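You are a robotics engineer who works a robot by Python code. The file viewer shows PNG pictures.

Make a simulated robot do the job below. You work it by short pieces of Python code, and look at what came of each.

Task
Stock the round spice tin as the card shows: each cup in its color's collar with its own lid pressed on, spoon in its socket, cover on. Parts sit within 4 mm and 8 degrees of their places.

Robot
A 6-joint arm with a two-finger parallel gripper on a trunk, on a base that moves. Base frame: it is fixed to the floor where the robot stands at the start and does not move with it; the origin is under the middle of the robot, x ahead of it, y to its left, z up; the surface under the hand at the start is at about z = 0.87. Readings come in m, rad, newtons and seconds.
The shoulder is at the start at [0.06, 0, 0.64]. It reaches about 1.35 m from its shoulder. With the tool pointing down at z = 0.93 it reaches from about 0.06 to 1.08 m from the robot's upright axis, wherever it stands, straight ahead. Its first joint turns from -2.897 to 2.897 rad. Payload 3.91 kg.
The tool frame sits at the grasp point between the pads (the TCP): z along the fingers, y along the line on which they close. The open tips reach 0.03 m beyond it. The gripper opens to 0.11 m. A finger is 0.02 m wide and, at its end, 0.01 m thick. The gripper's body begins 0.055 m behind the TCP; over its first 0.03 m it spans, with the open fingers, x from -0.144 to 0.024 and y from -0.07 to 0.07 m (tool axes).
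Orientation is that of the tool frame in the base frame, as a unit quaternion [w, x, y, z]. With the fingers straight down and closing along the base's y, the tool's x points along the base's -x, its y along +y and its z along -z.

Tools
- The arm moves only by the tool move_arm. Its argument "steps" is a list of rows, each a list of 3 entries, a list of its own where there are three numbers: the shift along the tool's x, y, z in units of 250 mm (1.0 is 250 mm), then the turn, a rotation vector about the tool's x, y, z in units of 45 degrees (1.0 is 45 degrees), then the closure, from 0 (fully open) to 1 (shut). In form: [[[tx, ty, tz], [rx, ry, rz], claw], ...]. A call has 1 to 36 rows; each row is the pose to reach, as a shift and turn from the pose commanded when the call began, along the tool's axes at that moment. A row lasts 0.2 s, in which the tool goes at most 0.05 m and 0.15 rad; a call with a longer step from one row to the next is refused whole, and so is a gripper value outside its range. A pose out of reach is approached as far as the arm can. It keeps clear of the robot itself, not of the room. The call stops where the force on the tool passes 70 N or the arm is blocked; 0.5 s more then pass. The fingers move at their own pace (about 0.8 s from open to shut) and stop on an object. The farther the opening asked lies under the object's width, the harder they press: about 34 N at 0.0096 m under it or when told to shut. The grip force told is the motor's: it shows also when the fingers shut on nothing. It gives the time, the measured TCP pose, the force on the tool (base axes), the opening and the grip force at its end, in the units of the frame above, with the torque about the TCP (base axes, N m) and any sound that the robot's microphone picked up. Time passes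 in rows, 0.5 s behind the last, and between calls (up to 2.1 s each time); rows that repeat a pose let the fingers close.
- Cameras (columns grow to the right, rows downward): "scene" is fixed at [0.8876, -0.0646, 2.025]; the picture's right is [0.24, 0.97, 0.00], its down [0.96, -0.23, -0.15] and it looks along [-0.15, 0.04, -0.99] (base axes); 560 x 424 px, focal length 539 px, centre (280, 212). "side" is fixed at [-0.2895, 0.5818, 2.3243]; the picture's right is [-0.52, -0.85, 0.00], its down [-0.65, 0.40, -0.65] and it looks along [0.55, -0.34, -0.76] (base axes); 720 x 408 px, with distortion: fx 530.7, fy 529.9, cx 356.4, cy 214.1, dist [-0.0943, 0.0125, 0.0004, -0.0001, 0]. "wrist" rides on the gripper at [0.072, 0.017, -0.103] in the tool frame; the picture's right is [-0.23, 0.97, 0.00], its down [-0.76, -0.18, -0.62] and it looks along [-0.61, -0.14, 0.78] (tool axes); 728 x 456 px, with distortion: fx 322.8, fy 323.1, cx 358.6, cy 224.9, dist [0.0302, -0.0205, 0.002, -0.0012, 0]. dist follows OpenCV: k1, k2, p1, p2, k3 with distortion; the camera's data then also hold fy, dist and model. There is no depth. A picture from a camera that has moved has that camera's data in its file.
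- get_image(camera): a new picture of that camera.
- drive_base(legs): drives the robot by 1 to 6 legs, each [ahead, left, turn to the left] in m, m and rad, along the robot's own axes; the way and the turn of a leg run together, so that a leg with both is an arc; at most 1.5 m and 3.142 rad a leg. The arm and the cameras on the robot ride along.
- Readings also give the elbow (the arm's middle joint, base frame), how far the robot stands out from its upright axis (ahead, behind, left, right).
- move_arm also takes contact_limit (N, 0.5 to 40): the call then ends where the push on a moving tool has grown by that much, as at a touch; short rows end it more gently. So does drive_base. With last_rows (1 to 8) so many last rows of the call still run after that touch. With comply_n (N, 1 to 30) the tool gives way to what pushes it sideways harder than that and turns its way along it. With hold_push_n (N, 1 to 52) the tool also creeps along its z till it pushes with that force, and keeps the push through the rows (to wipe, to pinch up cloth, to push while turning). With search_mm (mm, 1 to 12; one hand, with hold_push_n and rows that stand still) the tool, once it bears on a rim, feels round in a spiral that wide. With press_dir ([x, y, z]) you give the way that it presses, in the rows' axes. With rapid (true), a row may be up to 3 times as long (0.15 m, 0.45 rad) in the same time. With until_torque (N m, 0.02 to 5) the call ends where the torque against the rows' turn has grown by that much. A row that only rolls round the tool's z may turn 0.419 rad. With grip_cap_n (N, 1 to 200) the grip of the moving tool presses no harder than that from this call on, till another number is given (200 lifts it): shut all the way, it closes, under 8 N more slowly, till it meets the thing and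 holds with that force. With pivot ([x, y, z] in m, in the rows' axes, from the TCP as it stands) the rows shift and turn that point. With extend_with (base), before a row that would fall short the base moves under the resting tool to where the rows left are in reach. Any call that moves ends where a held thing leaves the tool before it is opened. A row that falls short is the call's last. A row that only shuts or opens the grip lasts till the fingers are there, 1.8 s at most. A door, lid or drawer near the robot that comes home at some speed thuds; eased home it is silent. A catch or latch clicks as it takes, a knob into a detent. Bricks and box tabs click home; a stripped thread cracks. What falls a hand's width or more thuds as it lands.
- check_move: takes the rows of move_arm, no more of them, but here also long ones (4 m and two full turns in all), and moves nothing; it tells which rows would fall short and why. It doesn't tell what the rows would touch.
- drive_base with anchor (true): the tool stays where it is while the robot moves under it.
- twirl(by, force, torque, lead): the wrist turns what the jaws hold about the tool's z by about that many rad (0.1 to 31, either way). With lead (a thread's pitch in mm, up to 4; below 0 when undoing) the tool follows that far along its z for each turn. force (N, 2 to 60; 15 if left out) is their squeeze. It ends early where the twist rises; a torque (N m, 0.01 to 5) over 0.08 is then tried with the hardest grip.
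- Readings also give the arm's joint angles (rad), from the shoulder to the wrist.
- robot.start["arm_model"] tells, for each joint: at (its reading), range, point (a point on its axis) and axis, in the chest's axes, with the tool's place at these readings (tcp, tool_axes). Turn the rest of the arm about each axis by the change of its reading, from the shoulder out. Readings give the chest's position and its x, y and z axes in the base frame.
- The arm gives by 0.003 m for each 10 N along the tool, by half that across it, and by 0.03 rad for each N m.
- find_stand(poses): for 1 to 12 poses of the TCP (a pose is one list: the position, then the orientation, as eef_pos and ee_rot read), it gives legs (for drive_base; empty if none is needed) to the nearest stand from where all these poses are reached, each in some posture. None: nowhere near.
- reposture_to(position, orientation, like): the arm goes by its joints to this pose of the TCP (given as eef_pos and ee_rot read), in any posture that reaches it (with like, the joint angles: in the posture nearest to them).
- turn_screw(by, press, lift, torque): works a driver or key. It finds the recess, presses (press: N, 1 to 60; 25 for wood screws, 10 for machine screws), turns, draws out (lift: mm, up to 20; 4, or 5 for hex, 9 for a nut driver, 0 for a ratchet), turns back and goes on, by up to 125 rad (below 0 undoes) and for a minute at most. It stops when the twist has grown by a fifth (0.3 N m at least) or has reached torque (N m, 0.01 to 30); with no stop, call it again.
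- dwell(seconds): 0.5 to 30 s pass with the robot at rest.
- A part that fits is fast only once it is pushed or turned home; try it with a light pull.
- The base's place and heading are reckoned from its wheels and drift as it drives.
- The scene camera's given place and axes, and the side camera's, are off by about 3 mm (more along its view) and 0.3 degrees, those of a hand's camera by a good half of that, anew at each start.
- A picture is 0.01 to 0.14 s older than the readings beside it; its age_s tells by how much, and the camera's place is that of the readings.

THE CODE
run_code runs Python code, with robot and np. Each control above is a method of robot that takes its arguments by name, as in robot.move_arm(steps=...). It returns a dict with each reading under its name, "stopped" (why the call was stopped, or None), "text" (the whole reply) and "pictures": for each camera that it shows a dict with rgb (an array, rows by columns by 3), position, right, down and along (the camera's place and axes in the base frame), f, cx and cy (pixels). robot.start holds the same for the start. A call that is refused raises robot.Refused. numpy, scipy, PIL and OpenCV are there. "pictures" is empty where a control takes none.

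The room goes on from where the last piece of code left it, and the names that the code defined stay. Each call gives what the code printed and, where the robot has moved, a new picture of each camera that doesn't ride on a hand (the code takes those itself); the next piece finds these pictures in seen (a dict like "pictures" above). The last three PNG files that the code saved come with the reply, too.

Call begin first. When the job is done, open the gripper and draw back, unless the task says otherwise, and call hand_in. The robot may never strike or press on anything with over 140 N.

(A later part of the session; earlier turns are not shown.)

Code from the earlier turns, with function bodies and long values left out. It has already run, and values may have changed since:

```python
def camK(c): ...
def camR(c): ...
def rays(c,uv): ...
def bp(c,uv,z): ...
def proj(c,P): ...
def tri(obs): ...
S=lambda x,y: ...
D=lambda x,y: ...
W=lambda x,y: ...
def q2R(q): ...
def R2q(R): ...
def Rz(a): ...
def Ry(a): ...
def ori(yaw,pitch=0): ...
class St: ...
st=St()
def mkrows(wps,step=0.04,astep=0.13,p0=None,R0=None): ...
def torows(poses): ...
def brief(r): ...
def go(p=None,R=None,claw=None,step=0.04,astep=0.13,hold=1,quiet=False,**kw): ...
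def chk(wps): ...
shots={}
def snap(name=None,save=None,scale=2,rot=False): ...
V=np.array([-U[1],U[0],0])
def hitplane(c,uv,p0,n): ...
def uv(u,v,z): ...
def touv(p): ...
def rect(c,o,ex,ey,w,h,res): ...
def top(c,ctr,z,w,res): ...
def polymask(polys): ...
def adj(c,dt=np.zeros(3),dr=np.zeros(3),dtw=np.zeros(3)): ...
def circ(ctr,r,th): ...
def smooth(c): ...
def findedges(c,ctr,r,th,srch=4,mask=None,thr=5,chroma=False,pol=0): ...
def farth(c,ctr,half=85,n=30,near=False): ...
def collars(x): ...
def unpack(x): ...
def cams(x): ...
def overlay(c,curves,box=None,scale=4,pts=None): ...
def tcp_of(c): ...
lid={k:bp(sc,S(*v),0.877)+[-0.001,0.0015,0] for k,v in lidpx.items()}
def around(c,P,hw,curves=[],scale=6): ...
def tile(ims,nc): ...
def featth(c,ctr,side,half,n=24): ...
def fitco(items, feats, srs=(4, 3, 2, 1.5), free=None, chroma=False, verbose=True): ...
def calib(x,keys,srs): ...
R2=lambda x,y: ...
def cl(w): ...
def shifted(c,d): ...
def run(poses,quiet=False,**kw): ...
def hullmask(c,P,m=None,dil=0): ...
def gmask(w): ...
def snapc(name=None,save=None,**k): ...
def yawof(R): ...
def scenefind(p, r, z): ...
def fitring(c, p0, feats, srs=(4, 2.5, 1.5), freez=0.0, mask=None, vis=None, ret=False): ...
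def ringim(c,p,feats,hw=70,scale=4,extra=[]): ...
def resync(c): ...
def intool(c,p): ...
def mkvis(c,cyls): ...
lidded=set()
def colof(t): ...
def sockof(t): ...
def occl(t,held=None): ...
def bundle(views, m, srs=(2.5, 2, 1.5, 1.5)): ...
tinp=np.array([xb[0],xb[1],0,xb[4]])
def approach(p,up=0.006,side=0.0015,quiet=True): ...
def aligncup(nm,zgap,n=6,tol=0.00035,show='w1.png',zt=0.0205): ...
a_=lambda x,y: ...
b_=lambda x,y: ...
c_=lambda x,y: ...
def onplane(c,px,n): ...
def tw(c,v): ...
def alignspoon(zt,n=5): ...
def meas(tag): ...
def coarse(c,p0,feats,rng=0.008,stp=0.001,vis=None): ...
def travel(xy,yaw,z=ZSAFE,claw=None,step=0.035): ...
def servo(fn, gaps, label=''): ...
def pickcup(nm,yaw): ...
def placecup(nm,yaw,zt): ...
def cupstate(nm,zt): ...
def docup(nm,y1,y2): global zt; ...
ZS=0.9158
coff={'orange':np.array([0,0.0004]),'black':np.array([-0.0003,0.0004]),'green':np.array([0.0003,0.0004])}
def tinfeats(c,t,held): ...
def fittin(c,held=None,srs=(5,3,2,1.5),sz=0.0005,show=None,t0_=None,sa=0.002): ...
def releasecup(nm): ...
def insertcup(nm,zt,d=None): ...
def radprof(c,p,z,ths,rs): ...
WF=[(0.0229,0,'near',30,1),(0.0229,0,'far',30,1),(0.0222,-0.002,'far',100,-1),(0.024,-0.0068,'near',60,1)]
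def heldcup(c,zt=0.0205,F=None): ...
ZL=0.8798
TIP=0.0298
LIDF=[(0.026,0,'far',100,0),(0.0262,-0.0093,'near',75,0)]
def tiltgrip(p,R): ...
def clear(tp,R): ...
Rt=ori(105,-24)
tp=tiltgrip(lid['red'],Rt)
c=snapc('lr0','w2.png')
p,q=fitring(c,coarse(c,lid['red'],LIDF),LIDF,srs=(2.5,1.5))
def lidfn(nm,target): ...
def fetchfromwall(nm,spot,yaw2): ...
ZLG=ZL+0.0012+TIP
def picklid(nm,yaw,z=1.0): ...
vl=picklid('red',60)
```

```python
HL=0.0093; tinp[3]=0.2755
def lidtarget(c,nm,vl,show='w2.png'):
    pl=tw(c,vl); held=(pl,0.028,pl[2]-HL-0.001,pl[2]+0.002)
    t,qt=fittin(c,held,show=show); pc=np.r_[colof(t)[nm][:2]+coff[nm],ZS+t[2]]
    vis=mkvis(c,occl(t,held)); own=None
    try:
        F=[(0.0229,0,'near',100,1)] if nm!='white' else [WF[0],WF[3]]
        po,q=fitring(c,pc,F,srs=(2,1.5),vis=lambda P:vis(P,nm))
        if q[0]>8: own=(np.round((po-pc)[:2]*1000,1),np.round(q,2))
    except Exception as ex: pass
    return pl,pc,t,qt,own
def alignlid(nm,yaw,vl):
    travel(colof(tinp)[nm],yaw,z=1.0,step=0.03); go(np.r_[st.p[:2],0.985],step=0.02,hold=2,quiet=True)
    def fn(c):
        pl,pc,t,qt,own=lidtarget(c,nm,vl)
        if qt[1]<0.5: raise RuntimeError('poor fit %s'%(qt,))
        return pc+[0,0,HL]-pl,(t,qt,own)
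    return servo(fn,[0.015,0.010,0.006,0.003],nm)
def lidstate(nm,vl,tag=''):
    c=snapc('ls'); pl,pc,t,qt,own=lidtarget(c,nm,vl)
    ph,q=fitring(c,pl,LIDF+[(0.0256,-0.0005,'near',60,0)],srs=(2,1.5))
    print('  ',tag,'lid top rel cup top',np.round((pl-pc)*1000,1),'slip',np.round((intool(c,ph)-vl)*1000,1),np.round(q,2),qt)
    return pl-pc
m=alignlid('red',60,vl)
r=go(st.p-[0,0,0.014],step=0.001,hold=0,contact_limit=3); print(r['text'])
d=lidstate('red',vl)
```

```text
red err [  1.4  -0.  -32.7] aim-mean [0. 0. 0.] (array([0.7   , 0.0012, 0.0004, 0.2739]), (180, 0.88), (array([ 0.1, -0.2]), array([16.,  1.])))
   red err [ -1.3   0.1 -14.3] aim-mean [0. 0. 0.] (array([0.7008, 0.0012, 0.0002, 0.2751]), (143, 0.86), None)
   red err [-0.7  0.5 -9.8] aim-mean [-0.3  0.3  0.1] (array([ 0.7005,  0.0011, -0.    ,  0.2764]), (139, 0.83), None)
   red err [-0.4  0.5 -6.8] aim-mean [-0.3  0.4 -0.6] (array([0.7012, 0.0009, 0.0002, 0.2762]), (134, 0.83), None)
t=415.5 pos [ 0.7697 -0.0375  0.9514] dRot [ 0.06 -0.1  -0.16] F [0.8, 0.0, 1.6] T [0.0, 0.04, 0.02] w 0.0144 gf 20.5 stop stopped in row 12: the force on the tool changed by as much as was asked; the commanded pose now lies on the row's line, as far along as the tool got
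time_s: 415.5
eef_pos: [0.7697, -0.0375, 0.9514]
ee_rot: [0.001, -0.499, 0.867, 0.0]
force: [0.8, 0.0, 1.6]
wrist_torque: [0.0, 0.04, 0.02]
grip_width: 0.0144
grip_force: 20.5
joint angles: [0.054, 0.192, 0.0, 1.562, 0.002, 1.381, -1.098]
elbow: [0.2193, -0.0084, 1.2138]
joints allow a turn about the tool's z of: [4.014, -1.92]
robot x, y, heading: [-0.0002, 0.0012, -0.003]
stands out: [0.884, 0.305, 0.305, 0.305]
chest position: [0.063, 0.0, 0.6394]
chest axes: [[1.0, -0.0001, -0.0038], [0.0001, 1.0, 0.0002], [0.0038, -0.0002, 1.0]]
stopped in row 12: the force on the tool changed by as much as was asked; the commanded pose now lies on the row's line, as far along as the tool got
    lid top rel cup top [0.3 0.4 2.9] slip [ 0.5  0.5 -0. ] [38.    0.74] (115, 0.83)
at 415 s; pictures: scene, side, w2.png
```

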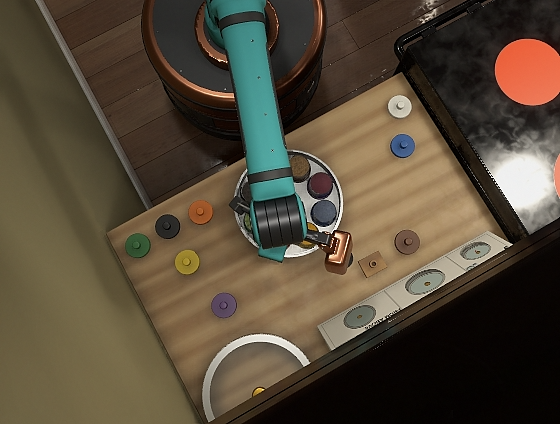

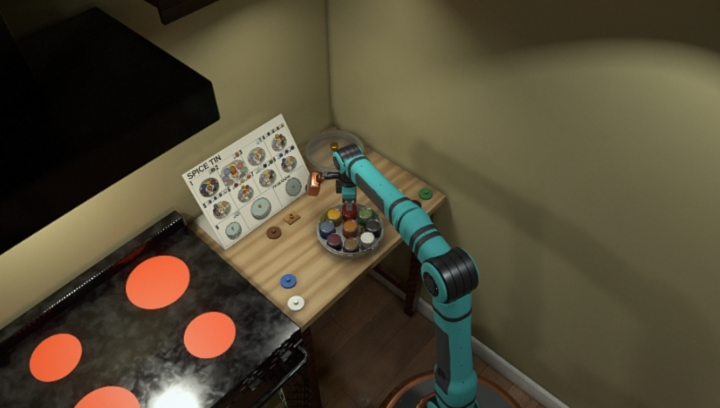

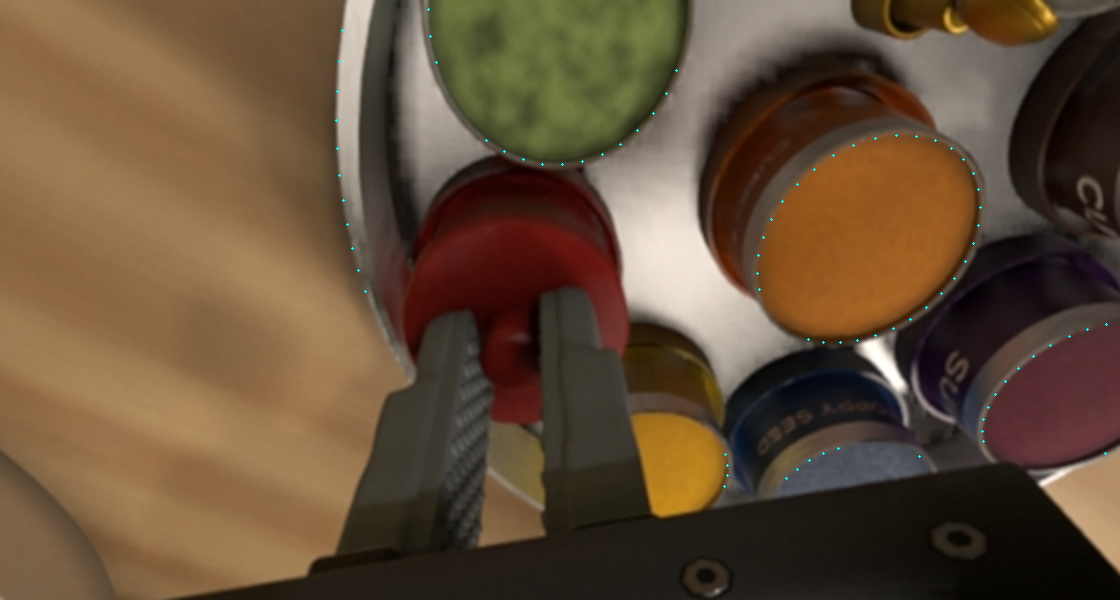

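```python
def extra(r): return [l for l in r['text'].split('\n') if not any(l.startswith(k) for k in ['time_s','eef_pos','ee_rot','force','wrist_t','grip_','joint','elbow','robot x','stands','chest'])]
for F_ in (8,15,25):
    r=robot.move_arm(steps=[[[0,0,0],[0,0,0],1.0]]*8,hold_push_n=F_); st.last=r; brief(r); print(extra(r))
    d=lidstate('red',vl,F_)
```

```text
t=417.2 pos [ 0.7692 -0.0377  0.9511] dRot [ 0.11 -0.2  -0.16] F [1.8, -0.7, 8.0] T [-0.01, 0.04, 0.02] w 0.0144 gf 20.4 stop None
['mean force: [1.83, 0.32, 6.2]']
   8 lid top rel cup top [-0.1  0.2  2.7] slip [ 0.6  0.4 -0. ] [40.   0.7] (113, 0.8)
t=419.0 pos [ 0.7684 -0.0379  0.95  ] dRot [ 0.13 -0.45 -0.1 ] F [0.4, -0.5, 14.6] T [-0.01, 0.01, 0.01] w 0.0144 gf 20.0 stop None ('heard', 'snap')
['mean force: [2.11, -0.7, 13.65]', 'heard: snap']
   15 lid top rel cup top [-0.2  0.2  2.6] slip [ 0.5  0.4 -0. ] [36.    0.67] (107, 0.85)
t=420.8 pos [ 0.7683 -0.0366  0.9483] dRot [ 0.13 -0.45 -0.1 ] F [0.6, 0.5, 24.3] T [-0.01, 0.02, 0.02] w 0.0145 gf 20.7 stop None
['mean force: [1.36, -0.75, 22.26]']
   25 lid top rel cup top [-0.3  0.2  0.7] slip [ 0.5  0.2 -0. ] [43.    0.56] (110, 0.77)
at 421 s; pictures: scene, side, w2.png
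```

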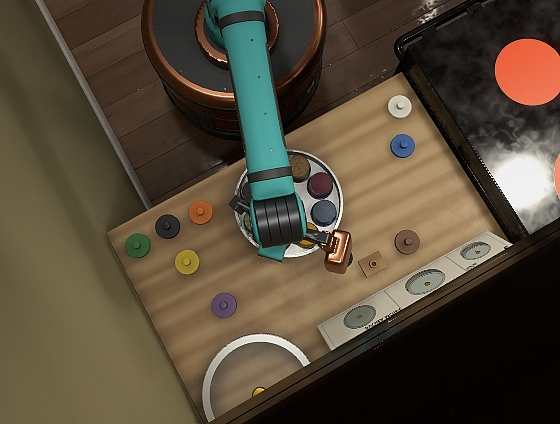

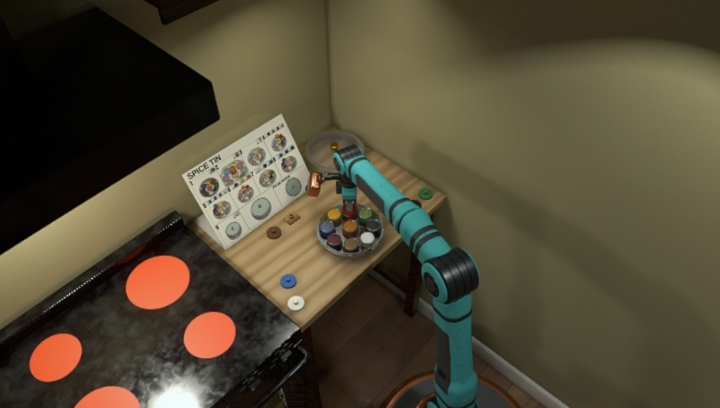

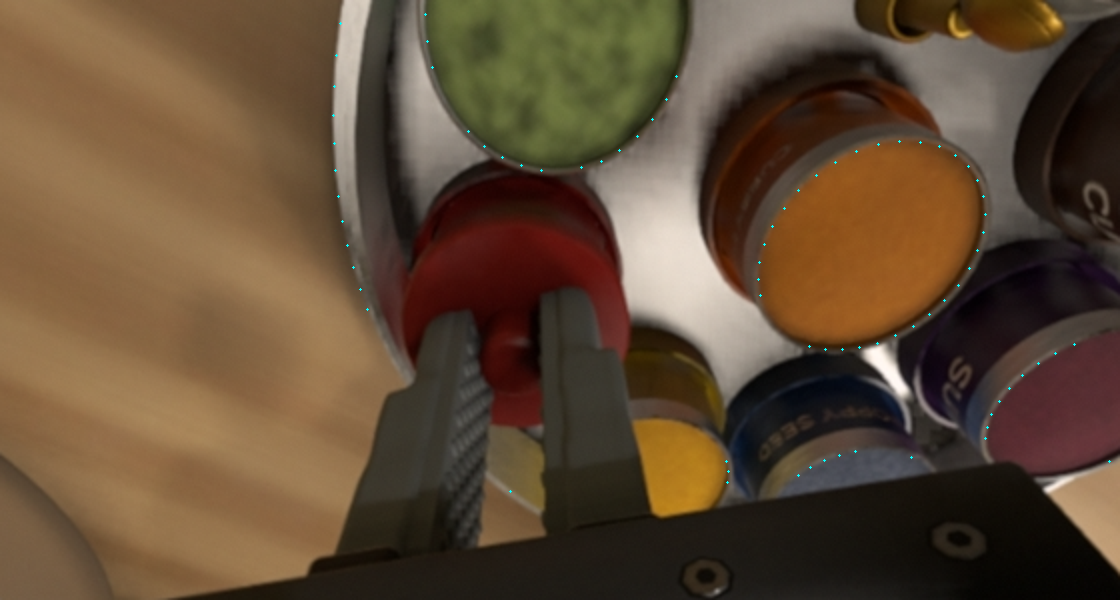

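```python
def unload():
    for i in range(4):
        f=st.last.get('mean force',st.last['force'])[2] if i else st.last['force'][2]
        if f<3: break
        go(st.p+[0,0,(f-1.5)*0.00025],step=0.003,hold=2,quiet=True); print('  unload',st.last['force'],st.last.get('mean force'))
def releaselid(nm):
    unload()
    go(claw=cl(0.022),hold=3,quiet=True)
    go(st.p+[0,0,0.016],step=0.005,hold=0,quiet=True)
    go(st.p+[0,0,0.014],step=0.014,hold=0,quiet=True)
    go(claw=cl(0.08),hold=3,quiet=True)
    lidded.add(nm)
    c=snapc('lid_'+nm); resync(c); t,qt=fittin(c,show='w2.png'); pc=np.r_[colof(t)[nm][:2]+coff[nm],ZS+t[2]]
    F=LIDF+[(0.0256,-0.0005,'near',60,0)]; vis=mkvis(c,occl(t))
    pl,q=fitring(c,pc+[0,0,0.002],F,srs=(3,2,1.5),freez=0.003,vis=lambda P:np.ones(len(P),bool))
    print('released',nm,'lid top rel cup top',np.round((pl-pc)*1000,1),q,t,qt,st.last['force'])
    coff[nm]=(fitring(c,pc+[0,0,0.0022],F,srs=(2,1.5))[0]-colof(t)[nm])[:2]
    ringim(c,pl,F,80,5).save('w3.png')
releaselid('red')
```

```text
unload [4.6, 0.7, 13.5] [3.01, 0.67, 14.81]
  unload [4.0, -0.2, 5.9] [3.6, 0.01, 6.61]
  unload [1.5, -1.3, 3.2] [0.82, -0.14, 3.1]
  unload [0.3, -0.4, 1.1] [0.44, -0.19, 1.95]
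released red lid top rel cup top [ 0.  -0.3  3.5] (64, 0.921875) [ 0.7009  0.0011 -0.0001  0.2745] (155, 0.83) [1.0, 0.5, 0.2]
at 429 s; pictures: scene, side, w2.png, w3.png
```

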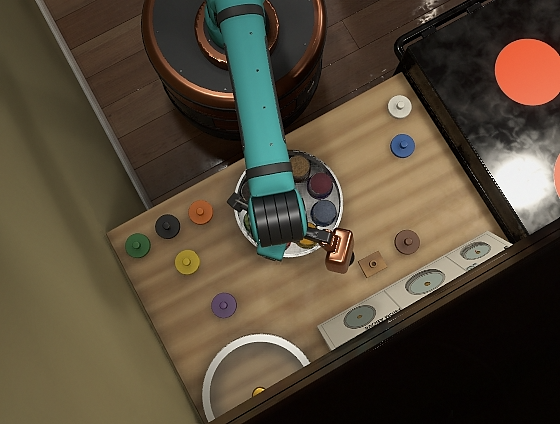

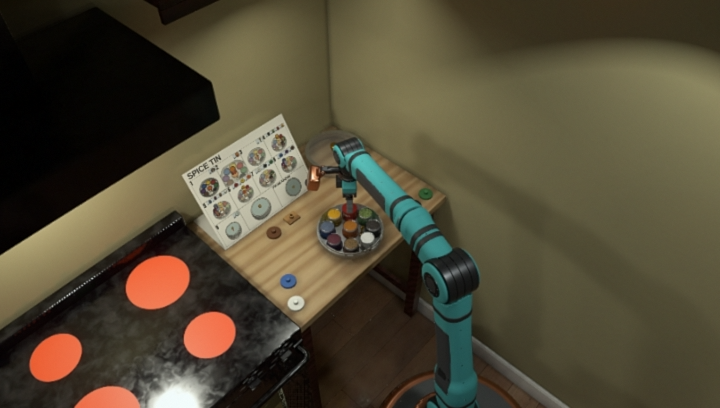

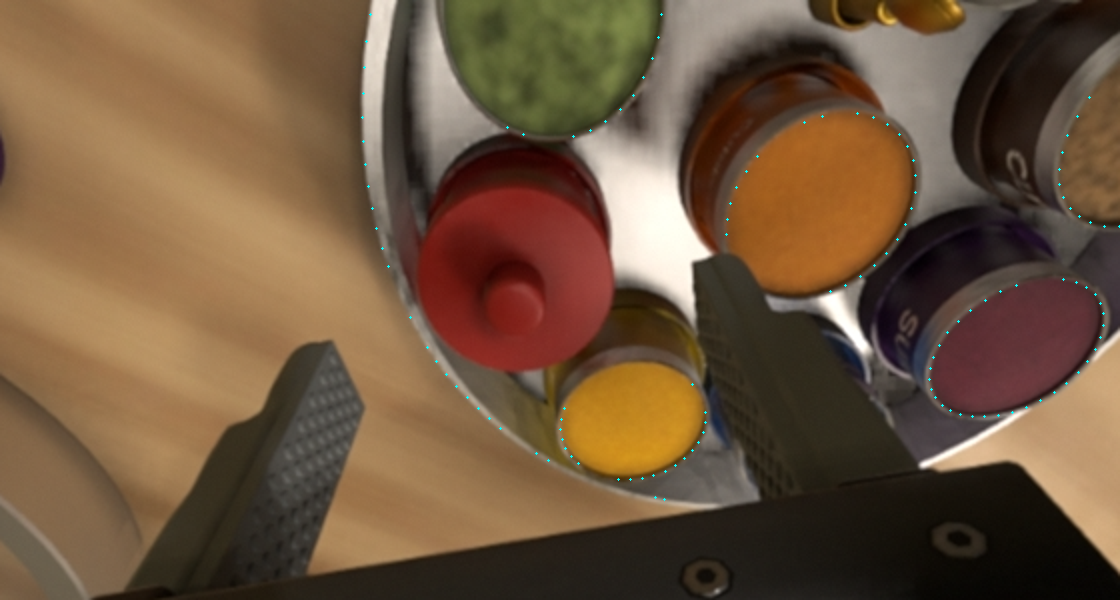

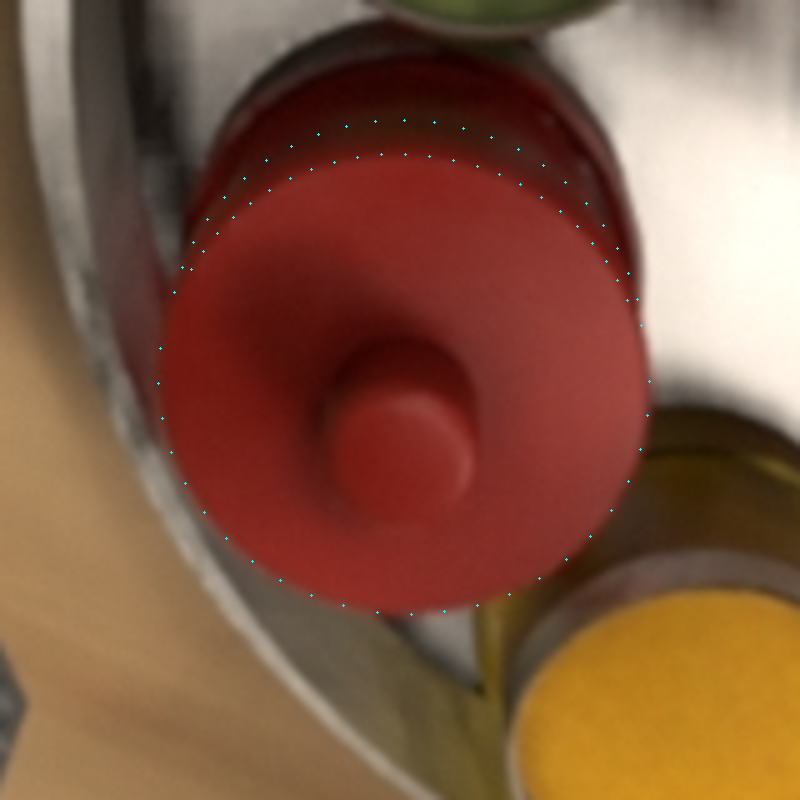

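```python
LIDTOP=[(0.026,ZS+0.003)]; coff['red']=np.array([-0.00035,-0.0003])
snaps={}
def presslid(nm,vl):
    d=None
    for k in range(5):
        if d is not None:
            go(st.p+[0,0,0.003 if d[2]>0.007 else 0.0007],hold=0,quiet=True)
            go(st.p+np.r_[-0.6*d[:2],0],hold=1,quiet=True)
        r=go(st.p-[0,0,0.014],step=0.001,hold=0,contact_limit=3,quiet=True); heard=[r.get('heard')]
        d=lidstate(nm,vl,'touch')
        if d[2]<0.0045: break
    else: return False
    for F_ in (16,22,28):
        r=robot.move_arm(steps=[[[0,0,0],[0,0,0],1.0]]*12,hold_push_n=F_); st.last=r; brief(r); heard.append(r.get('heard'))
        if any(h and 'snap' in h for h in heard): break
    lidstate(nm,vl,'pressed'); snaps[nm]=heard
    return any(h and 'snap' in h for h in heard)
def releaselid(nm):
    unload()
    go(claw=cl(0.022),hold=3,quiet=True)
    go(st.p+[0,0,0.016],step=0.005,hold=0,quiet=True)
    go(st.p+[0,0,0.014],step=0.014,hold=0,quiet=True)
    go(claw=cl(0.08),hold=3,quiet=True)
    lidded.add(nm)
    c=snapc('lid_'+nm); resync(c); t,qt=fittin(c,show='w2.png'); pc=np.r_[colof(t)[nm][:2]+coff[nm],ZS+t[2]]
    F=LIDF+[(0.0256,-0.0005,'near',60,0)]
    pl,q=fitring(c,pc+[0,0,0.003],F,srs=(3,2,1.5),freez=0.003)
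    print('released',nm,'lid top rel cup top',np.round((pl-pc)*1000,1),q,t,qt,st.last['force'])
    ringim(c,pl,F,80,4).save('w3.png')
def dolid(nm,y1,y2):
    global vl
    vl=picklid(nm,y1); alignlid(nm,y2,vl); ok=presslid(nm,vl); print('snapped',ok)
    if ok: releaselid(nm)
dolid('yellow',15,15)
```

```text
yellow err [ -0.9  -0.3 -41. ] aim-mean [0. 0. 0.] (array([ 0.7702, -0.2379,  0.8798]), array([40.  ,  0.85]))
   yellow err [ -0.1   0.4 -18. ] aim-mean [0. 0. 0.] (array([ 0.7709, -0.2387,  0.8798]), array([31.  ,  0.94]))
   yellow err [ 0.1  0.6 -9. ] aim-mean [ 0.1  0.3 -0.5] (array([ 0.7705, -0.2385,  0.8798]), array([32.  ,  0.88]))
t=436.1 pos [ 0.7719 -0.2384  0.9116] dRot [0.21 0.14 0.06] F [0.0, -0.1, 0.5] T [0.0, -0.04, -0.03] w 0.0144 gf 20.3 stop None
shut: in tool [ 0.22  0.23 32.  ] (26, 0.8076923076923077)
lifted [ 0.32  0.41 31.5 ] (36, 0.9444444444444444) 0.0144
lifted [ 0.31  0.42 31.5 ] (36, 0.9444444444444444) 0.0144
   yellow err [  2.3  -0.4 -28.1] aim-mean [0. 0. 0.] (array([ 0.6992,  0.0003, -0.0008,  0.2746]), (113, 0.93), (array([-0.1, -0.4]), array([9., 1.])))
   yellow err [ -1.8  -0.4 -15.3] aim-mean [0. 0. 0.] (array([ 0.7002,  0.0001, -0.0001,  0.2751]), (111, 0.87), (array([-0.1, -0.2]), array([11.,  1.])))
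   yellow err [ -0.5   0.1 -10.7] aim-mean [-0.2  0.1 -0.3] (array([0.7007, 0.0008, 0.0002, 0.2752]), (105, 0.87), None)
   yellow err [-0.1  0.9 -7. ] aim-mean [-0.   0.6 -0.7] (array([0.7006, 0.0001, 0.0001, 0.2762]), (94, 0.87), None)
t=448.4 pos [0.7761 0.0226 0.9512] dRot [0.1  0.13 0.06] F [-1.2, 0.4, 0.5] T [-0.02, 0.01, -0.03] w 0.0144 gf 19.4 stop stopped in row 12: the force on the tool changed by as much as was asked; the commanded pose now lies on the row's line, as far along as the tool got
   touch lid top rel cup top [0.5 0.5 3.5] slip [0.4 0.1 0. ] [42.    0.69] (97, 0.91)
t=451.0 pos [0.7759 0.0228 0.9509] dRot [ 0.01 -0.11  0.06] F [-0.3, -0.6, 15.9] T [-0.04, 0.0, -0.01] w 0.0144 gf 19.5 stop None ('heard', 'snap')
   pressed lid top rel cup top [0.4 0.7 3.2] slip [ 0.4  0.  -0. ] [42.    0.67] (99, 0.9)
snapped True
  unload [-0.9, -0.7, 9.1] [-0.84, -0.4, 8.5]
  unload [1.0, -2.1, 2.9] [1.1, -1.29, 4.75]
  unload [0.6, -0.6, 3.3] [0.22, -0.78, 3.58]
  unload [0.0, -0.4, 3.7] [-0.29, -0.82, 3.22]
released yellow lid top rel cup top [-0.8  0.8  5.1] (59, 0.864406779661017) [ 0.6996 -0.0003 -0.0008  0.2748] (115, 0.81) [0.3, -0.3, 0.5]
at 459 s; pictures: scene, side, w1.png, w2.png, w3.png
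```

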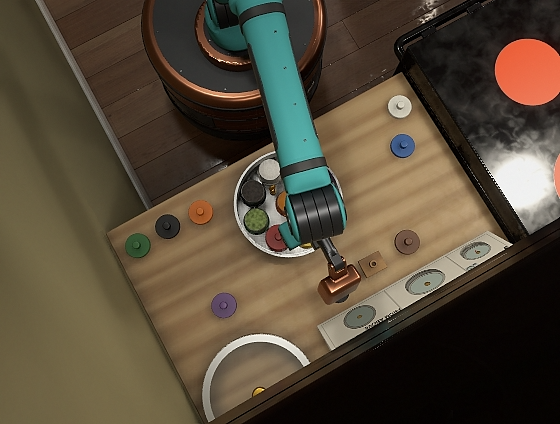

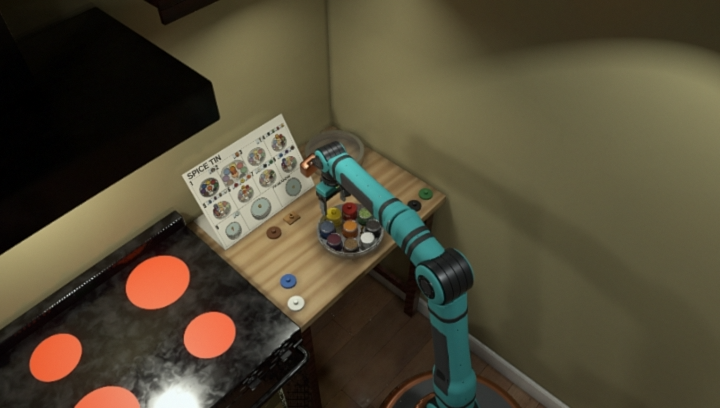

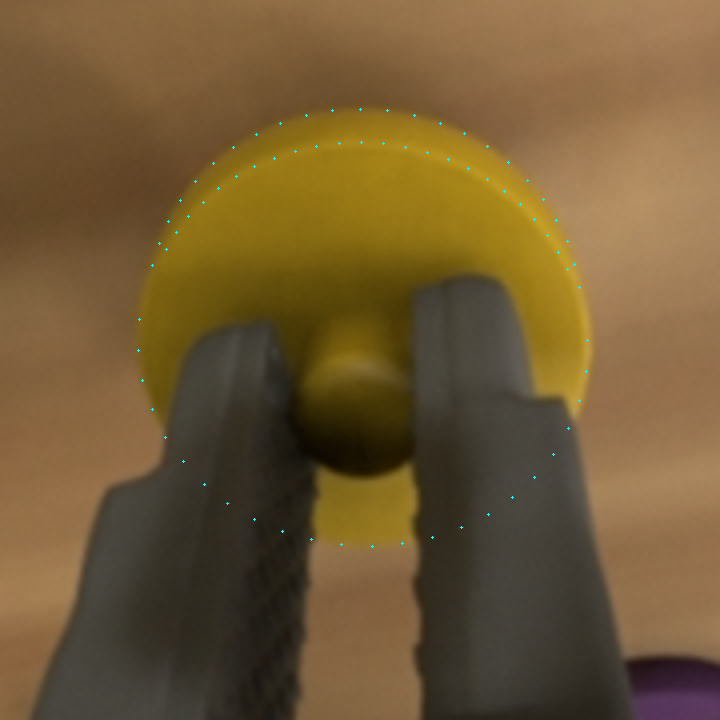

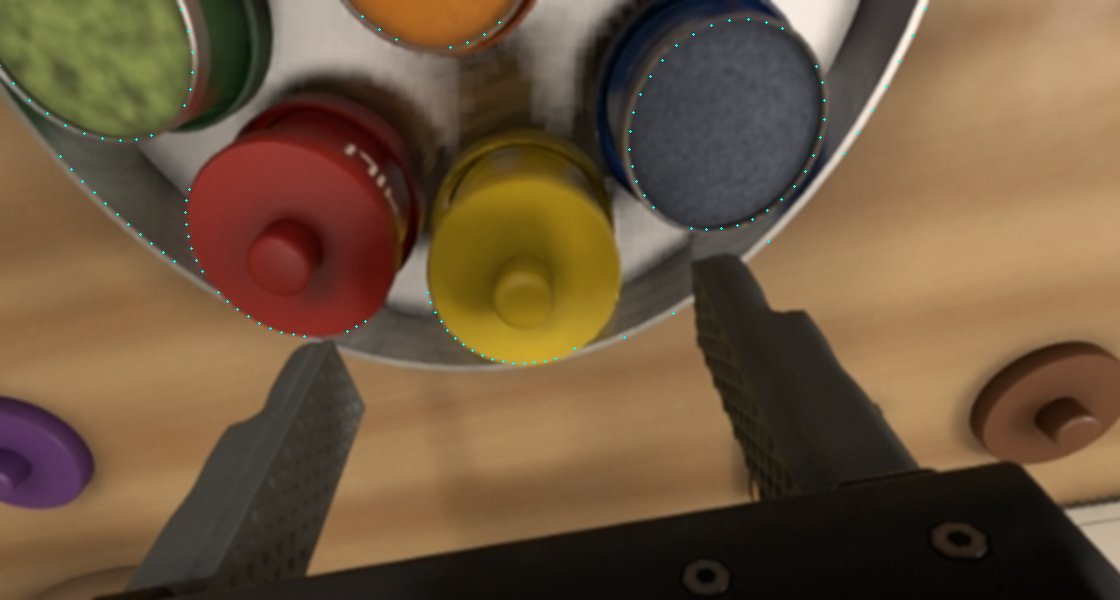

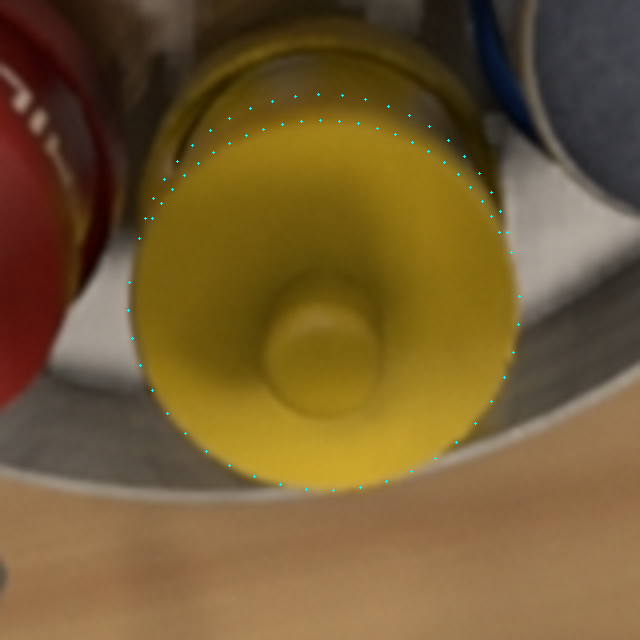

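```python
dolid('orange',15,15)
```

```text
orange err [ -1.4  -1.  -38.2] aim-mean [0. 0. 0.] (array([ 0.6726, -0.1876,  0.8798]), array([47.  ,  0.91]))
   orange err [ -0.3  -0.5 -20.5] aim-mean [0. 0. 0.] (array([ 0.6727, -0.1876,  0.8798]), array([41.  ,  0.98]))
   orange err [-0.8 -0.6 -8. ] aim-mean [-0.4 -0.3  0. ] (array([ 0.6728, -0.1875,  0.8798]), array([37.  ,  0.97]))
t=466.3 pos [ 0.673  -0.1879  0.9113] dRot [0.   0.   0.17] F [0.6, -0.7, 1.0] T [0.0, -0.01, 0.02] w 0.0145 gf 20.3 stop None
shut: in tool [ 0.3   0.44 31.19] (33, 0.9696969696969697)
lifted [ 0.19  0.43 31.1 ] (36, 0.9444444444444444) 0.0145
lifted [ 0.24  0.43 31.1 ] (36, 0.9166666666666666) 0.0145
   orange err [ -2.2  -2.3 -27.7] aim-mean [0. 0. 0.] (array([0.7001, 0.0001, 0.0007, 0.2755]), (184, 0.83), (array([-0.1, -0.1]), array([18.,  1.])))
   orange err [  1.1  -0.1 -15.5] aim-mean [0. 0. 0.] (array([ 0.7011,  0.0008, -0.001 ,  0.2739]), (158, 0.87), None)
   orange err [ -0.1  -0.  -10.7] aim-mean [-0.1 -0.  -0.4] (array([ 0.7014,  0.0002, -0.0005,  0.2728]), (162, 0.86), None)
   orange err [ 0.3  0.4 -6. ] aim-mean [ 0.2  0.3 -0. ] (array([ 0.7006,  0.001 , -0.0003,  0.2732]), (155, 0.88), None)
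t=477.2 pos [0.7012 0.0002 0.951 ] dRot [-0.11 -0.01  0.17] F [0.9, -0.7, 0.6] T [0.02, -0.01, 0.01] w 0.0145 gf 19.3 stop stopped in row 13: the force on the tool changed by as much as was asked; the commanded pose now lies on the row's line, as far along as the tool got
   touch lid top rel cup top [-0.7 -0.2  3.3] slip [ 0.5  0.4 -0. ] [40.   0.7] (146, 0.88)
t=479.8 pos [0.7011 0.0003 0.9505] dRot [-0.08 -0.24  0.06] F [0.6, -0.1, 16.2] T [-0.01, 0.06, -0.02] w 0.0145 gf 19.7 stop None ('heard', 'snap')
   pressed lid top rel cup top [-0.7 -0.1  2.9] slip [ 0.5  0.4 -0. ] [40.    0.78] (146, 0.88)
snapped True
  unload [-0.2, -0.1, 7.9] [-1.1, -0.42, 9.14]
  unload [-0.6, -3.4, 4.0] [-0.8, -2.2, 4.32]
  unload [-0.1, -0.9, 1.5] [-0.61, -1.83, 1.7]
released orange lid top rel cup top [-1.8  0.1  5.4] (69, 0.8260869565217391) [ 0.7008  0.0009 -0.0004  0.2734] (156, 0.87) [0.8, 0.2, 0.1]
at 487 s; pictures: scene, side, w1.png, w2.png, w3.png
```

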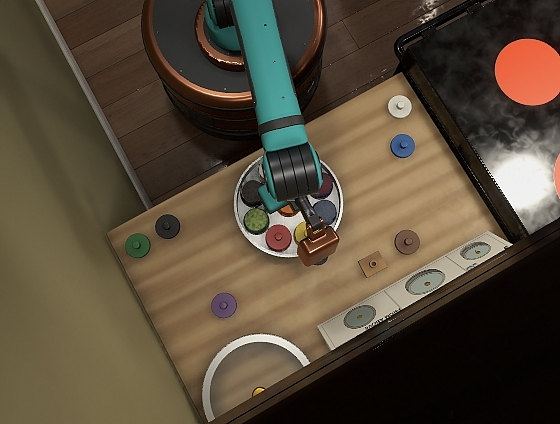

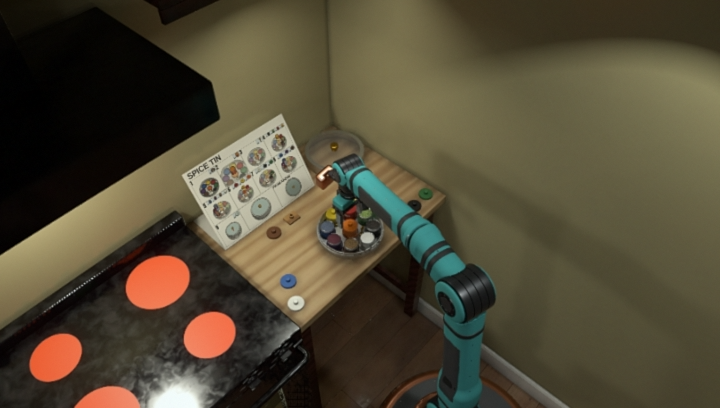

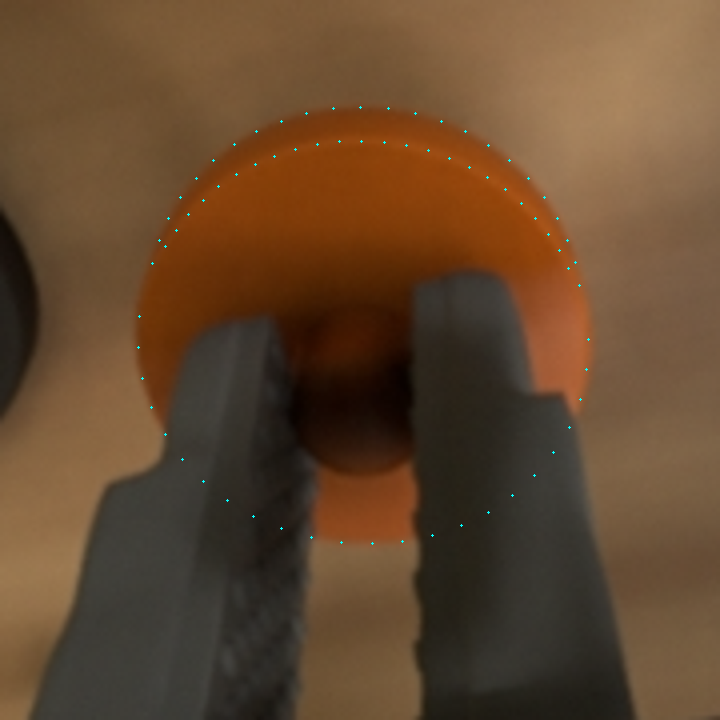

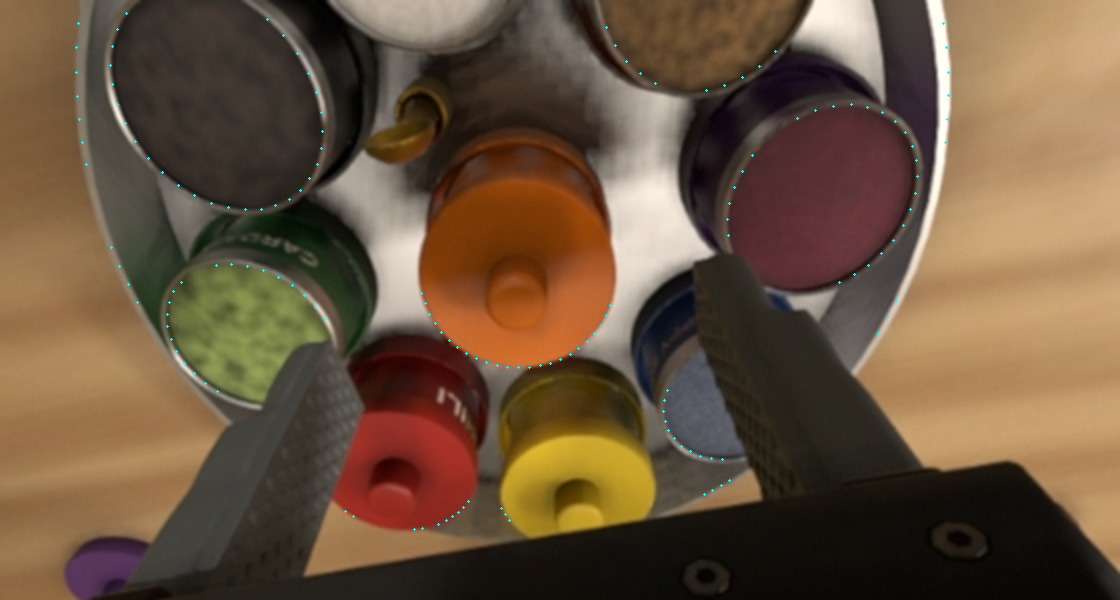

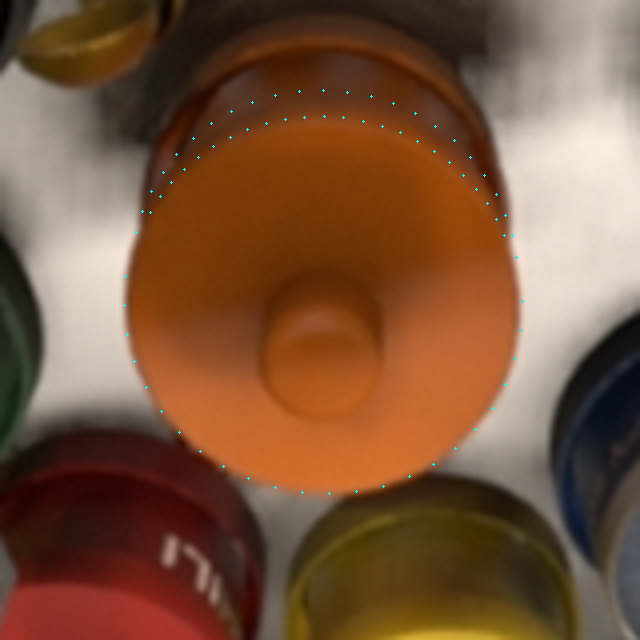

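```python
dolid('white',-75,-60)
```

```text
white err [  0.4   1.6 -40.2] aim-mean [0. 0. 0.] (array([0.5448, 0.2938, 0.8798]), array([38.  ,  0.89]))
   white err [  0.6   0.6 -19.6] aim-mean [0. 0. 0.] (array([0.5454, 0.2933, 0.8798]), array([31. ,  0.9]))
   white err [ 0.2 -0.9 -8. ] aim-mean [ 0.1 -0.4  0. ] (array([0.5451, 0.2939, 0.8798]), array([26.,  1.]))
t=496.0 pos [0.5456 0.2924 0.9107] dRot [-0.09  0.07  0.11] F [0.1, -0.6, 1.3] T [0.01, -0.07, -0.02] w 0.0145 gf 19.9 stop None
shut: in tool [-0.69  0.56 30.93] (24, 0.8333333333333334)
lifted [-0.47  0.59 30.97] (29, 0.9655172413793104) 0.0145
lifted [-0.48  0.6  30.97] (31, 0.967741935483871) 0.0145
   white err [  3.   -0.4 -30.8] aim-mean [0. 0. 0.] (array([ 0.7006,  0.0001, -0.    ,  0.2771]), (102, 0.88), (array([-0.2,  0.3]), array([46.  ,  0.98])))
   white err [ -1.1  -0.6 -14.7] aim-mean [0. 0. 0.] (array([ 0.7003,  0.0008, -0.0003,  0.2748]), (93, 0.89), (array([0.2, 0.4]), array([15.  ,  0.87])))
   white err [ 0.2 -0.  -9.1] aim-mean [ 0.1 -0.   0.5] (array([0.7004, 0.0007, 0.0001, 0.2749]), (84, 0.82), (array([-0.1,  0.2]), array([10.,  1.])))
   white err [ 0.2 -0.1 -6. ] aim-mean [ 0.1 -0.1 -0. ] (array([0.7001, 0.0008, 0.    , 0.2747]), (83, 0.82), None)
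t=506.9 pos [ 0.6259 -0.0226  0.9559] dRot [-0.14  0.21 -0.1 ] F [-1.1, 0.1, 0.1] T [0.03, 0.04, 0.02] w 0.0145 gf 19.9 stop stopped in row 6: the force on the tool changed by as much as was asked; the commanded pose now lies on the row's line, as far along as the tool got
   touch lid top rel cup top [ 0.6 -0.8  9.2] slip [-0.3 -0.5  0. ] [44.    0.73] (80, 0.88)
t=509.6 pos [ 0.6256 -0.0229  0.9568] dRot [-0.14  0.21 -0.1 ] F [-0.9, -0.3, -0.1] T [-0.03, 0.03, 0.01] w 0.0145 gf 19.8 stop stopped in row 6: the force on the tool changed by as much as was asked; the commanded pose now lies on the row's line, as far along as the tool got
   touch lid top rel cup top [ 0.8 -1.1  8.8] slip [ 0.  -0.6  0. ] [37.    0.81] (81, 0.88)
t=513.7 pos [ 0.6256 -0.0211  0.9512] dRot [-0.14  0.21 -0.1 ] F [1.1, -0.7, 0.6] T [-0.02, -0.04, 0.01] w 0.0145 gf 20.2 stop stopped in row 11: the force on the tool changed by as much as was asked; the commanded pose now lies on the row's line, as far along as the tool got
   touch lid top rel cup top [0.5 0.1 4.2] slip [-0.3 -0.5  0. ] [45.    0.62] (80, 0.89)
t=516.2 pos [ 0.6256 -0.0222  0.9508] dRot [-0.04  0.16 -0.1 ] F [-2.6, 3.2, 16.2] T [0.04, 0.05, 0.02] w 0.0145 gf 19.6 stop None ('heard', 'snap')
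   pressed lid top rel cup top [0.6 0.  3.1] slip [-0.2 -0.3  0. ] [39.    0.85] (81, 0.89)
snapped True
  unload [-1.8, -1.7, 8.6] [-2.2, -2.12, 8.62]
  unload [-0.2, -0.5, 3.9] [-1.29, -0.95, 4.17]
  unload [-1.1, 0.5, 3.8] [0.01, 1.54, 3.03]
  unload [0.5, 0.7, 4.2] [0.02, 2.26, 3.03]
released white lid top rel cup top [ 0.2 -0.3  2.7] (53, 0.8490566037735849) [ 0.7005  0.0002 -0.0003  0.2764] (153, 0.84) [0.2, 0.2, -0.7]
at 524 s; pictures: scene, side, w1.png, w2.png, w3.png
```

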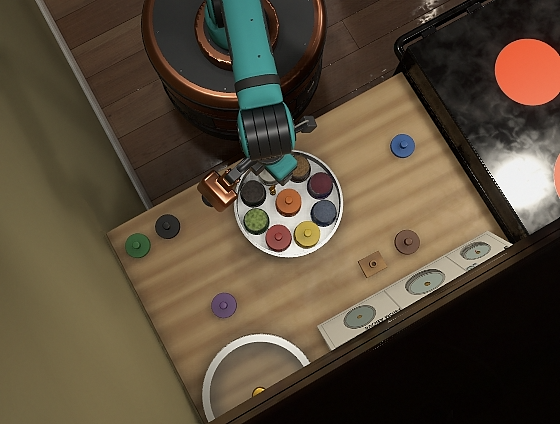

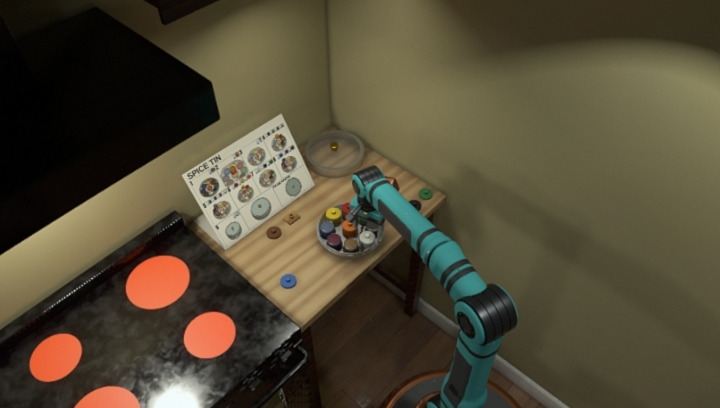

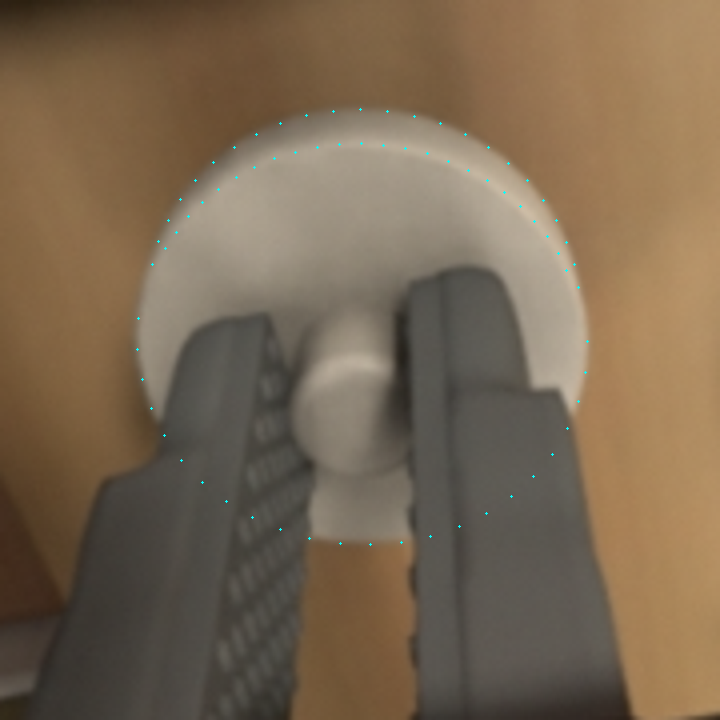

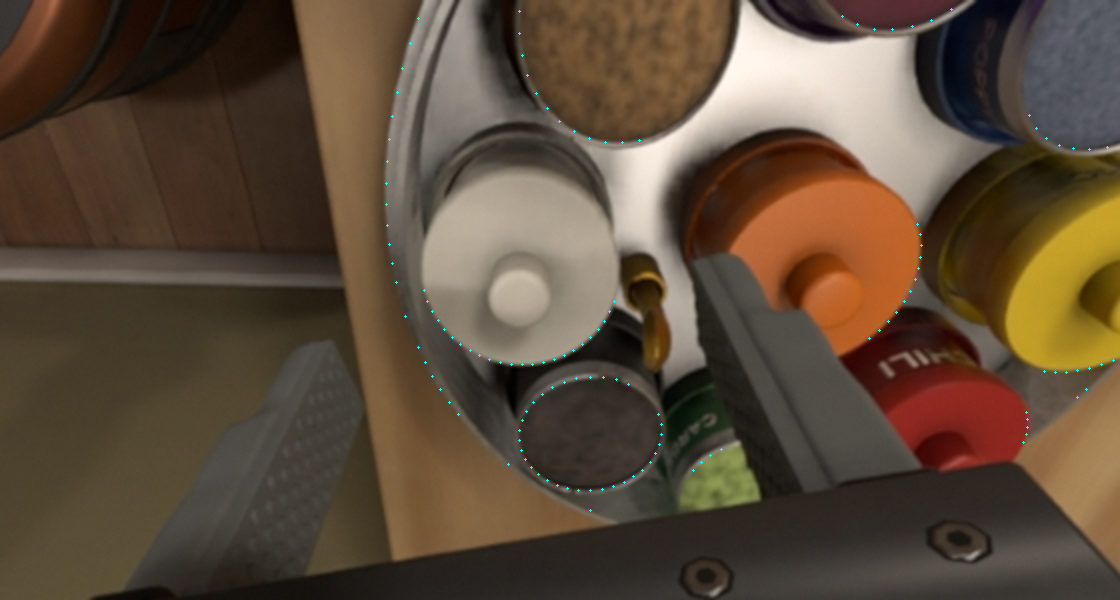

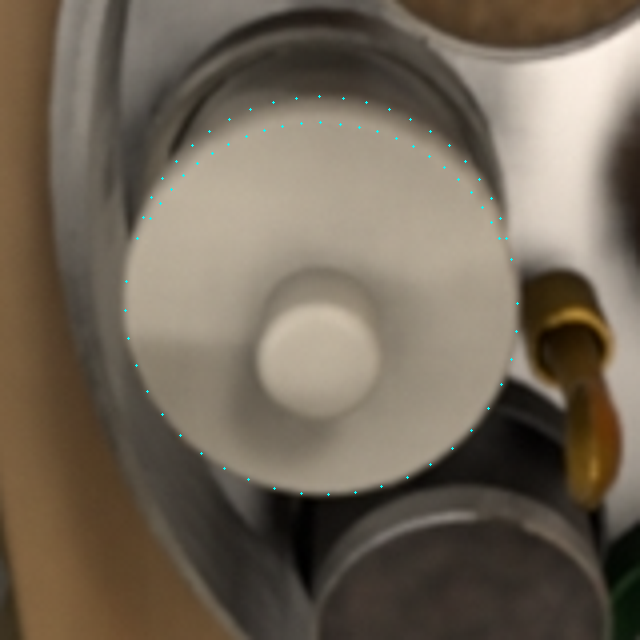

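```python
dolid('black',15,15)
```

```text
black err [ -0.5  -1.7 -41.6] aim-mean [0. 0. 0.] (array([ 0.6865, -0.2634,  0.8798]), array([54.  ,  0.98]))
   black err [  0.2   1.4 -19.9] aim-mean [0. 0. 0.] (array([ 0.6861, -0.2631,  0.8798]), array([44.  ,  0.98]))
   black err [-0.3 -0.2 -8.8] aim-mean [-0.2 -0.1 -0.4] (array([ 0.6864, -0.264 ,  0.8798]), array([40.  ,  0.98]))
t=532.3 pos [ 0.6866 -0.2641  0.9088] dRot [-0.11 -0.01 -0.07] F [-0.4, 0.8, 1.2] T [-0.02, 0.06, 0.0] w 0.0147 gf 20.3 stop None
shut: in tool [ 0.41  0.41 29.54] (35, 1.0)
lifted [ 0.17  0.32 30.27] (35, 0.9714285714285714) 0.0147
lifted [ 0.15  0.31 30.27] (35, 1.0) 0.0147
   black err [ -2.1  -1.1 -31.9] aim-mean [0. 0. 0.] (array([ 0.7009,  0.0005, -0.0003,  0.2736]), (175, 0.87), (array([ 0. , -0.1]), array([20.,  1.])))
   black err [ -0.2  -0.6 -15.3] aim-mean [0. 0. 0.] (array([ 0.7007,  0.0004, -0.0004,  0.275 ]), (131, 0.85), None)
   black err [  0.2   0.3 -10. ] aim-mean [0.1 0.1 0. ] (array([ 0.7006,  0.0007, -0.0001,  0.2738]), (131, 0.8), None)
   black err [ 1.3  0.1 -6.9] aim-mean [ 0.9  0.1 -0.6] (array([0.7008, 0.001 , 0.0006, 0.2746]), (130, 0.78), None)
t=542.1 pos [ 0.6613 -0.0676  0.9536] dRot [-0.21 -0.14 -0.07] F [0.0, -0.3, 0.4] T [-0.03, -0.03, -0.02] w 0.0147 gf 20.4 stop stopped in row 7: the force on the tool changed by as much as was asked; the commanded pose now lies on the row's line, as far along as the tool got
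   touch lid top rel cup top [-0.9 -0.2  8. ] slip [-0.3 -0.1  0. ] [44.    0.84] (114, 0.81)
t=545.9 pos [ 0.6621 -0.0677  0.95  ] dRot [-0.1  -0.13 -0.07] F [0.6, -0.6, 2.0] T [0.0, 0.01, 0.0] w 0.0147 gf 20.2 stop stopped in row 12: the force on the tool changed by as much as was asked; the commanded pose now lies on the row's line, as far along as the tool got
   touch lid top rel cup top [-0.2 -0.3  2.6] slip [-0.3 -0.2  0. ] [43.    0.88] (110, 0.8)
t=548.5 pos [ 0.6628 -0.0672  0.948 ] dRot [-0.07 -0.36 -0.05] F [0.6, -0.3, 16.6] T [-0.02, 0.0, 0.01] w 0.0147 gf 20.4 stop None ('heard', 'snap')
   pressed lid top rel cup top [-0.2 -0.3  1.9] slip [-0.4 -0.2  0. ] [44.    0.82] (110, 0.78)
snapped True
  unload [0.5, 0.5, 7.4] [-0.14, -0.43, 9.33]
  unload [1.3, 0.9, 3.4] [0.18, 0.94, 4.58]
  unload [0.4, 1.0, 3.7] [0.39, 0.57, 2.97]
released black lid top rel cup top [ 0.1 -0.5  3.2] (65, 0.8615384615384616) [0.7013 0.0009 0.0002 0.275 ] (186, 0.8) [0.2, -0.4, 0.0]
at 556 s; pictures: scene, side, w1.png, w2.png, w3.png
```

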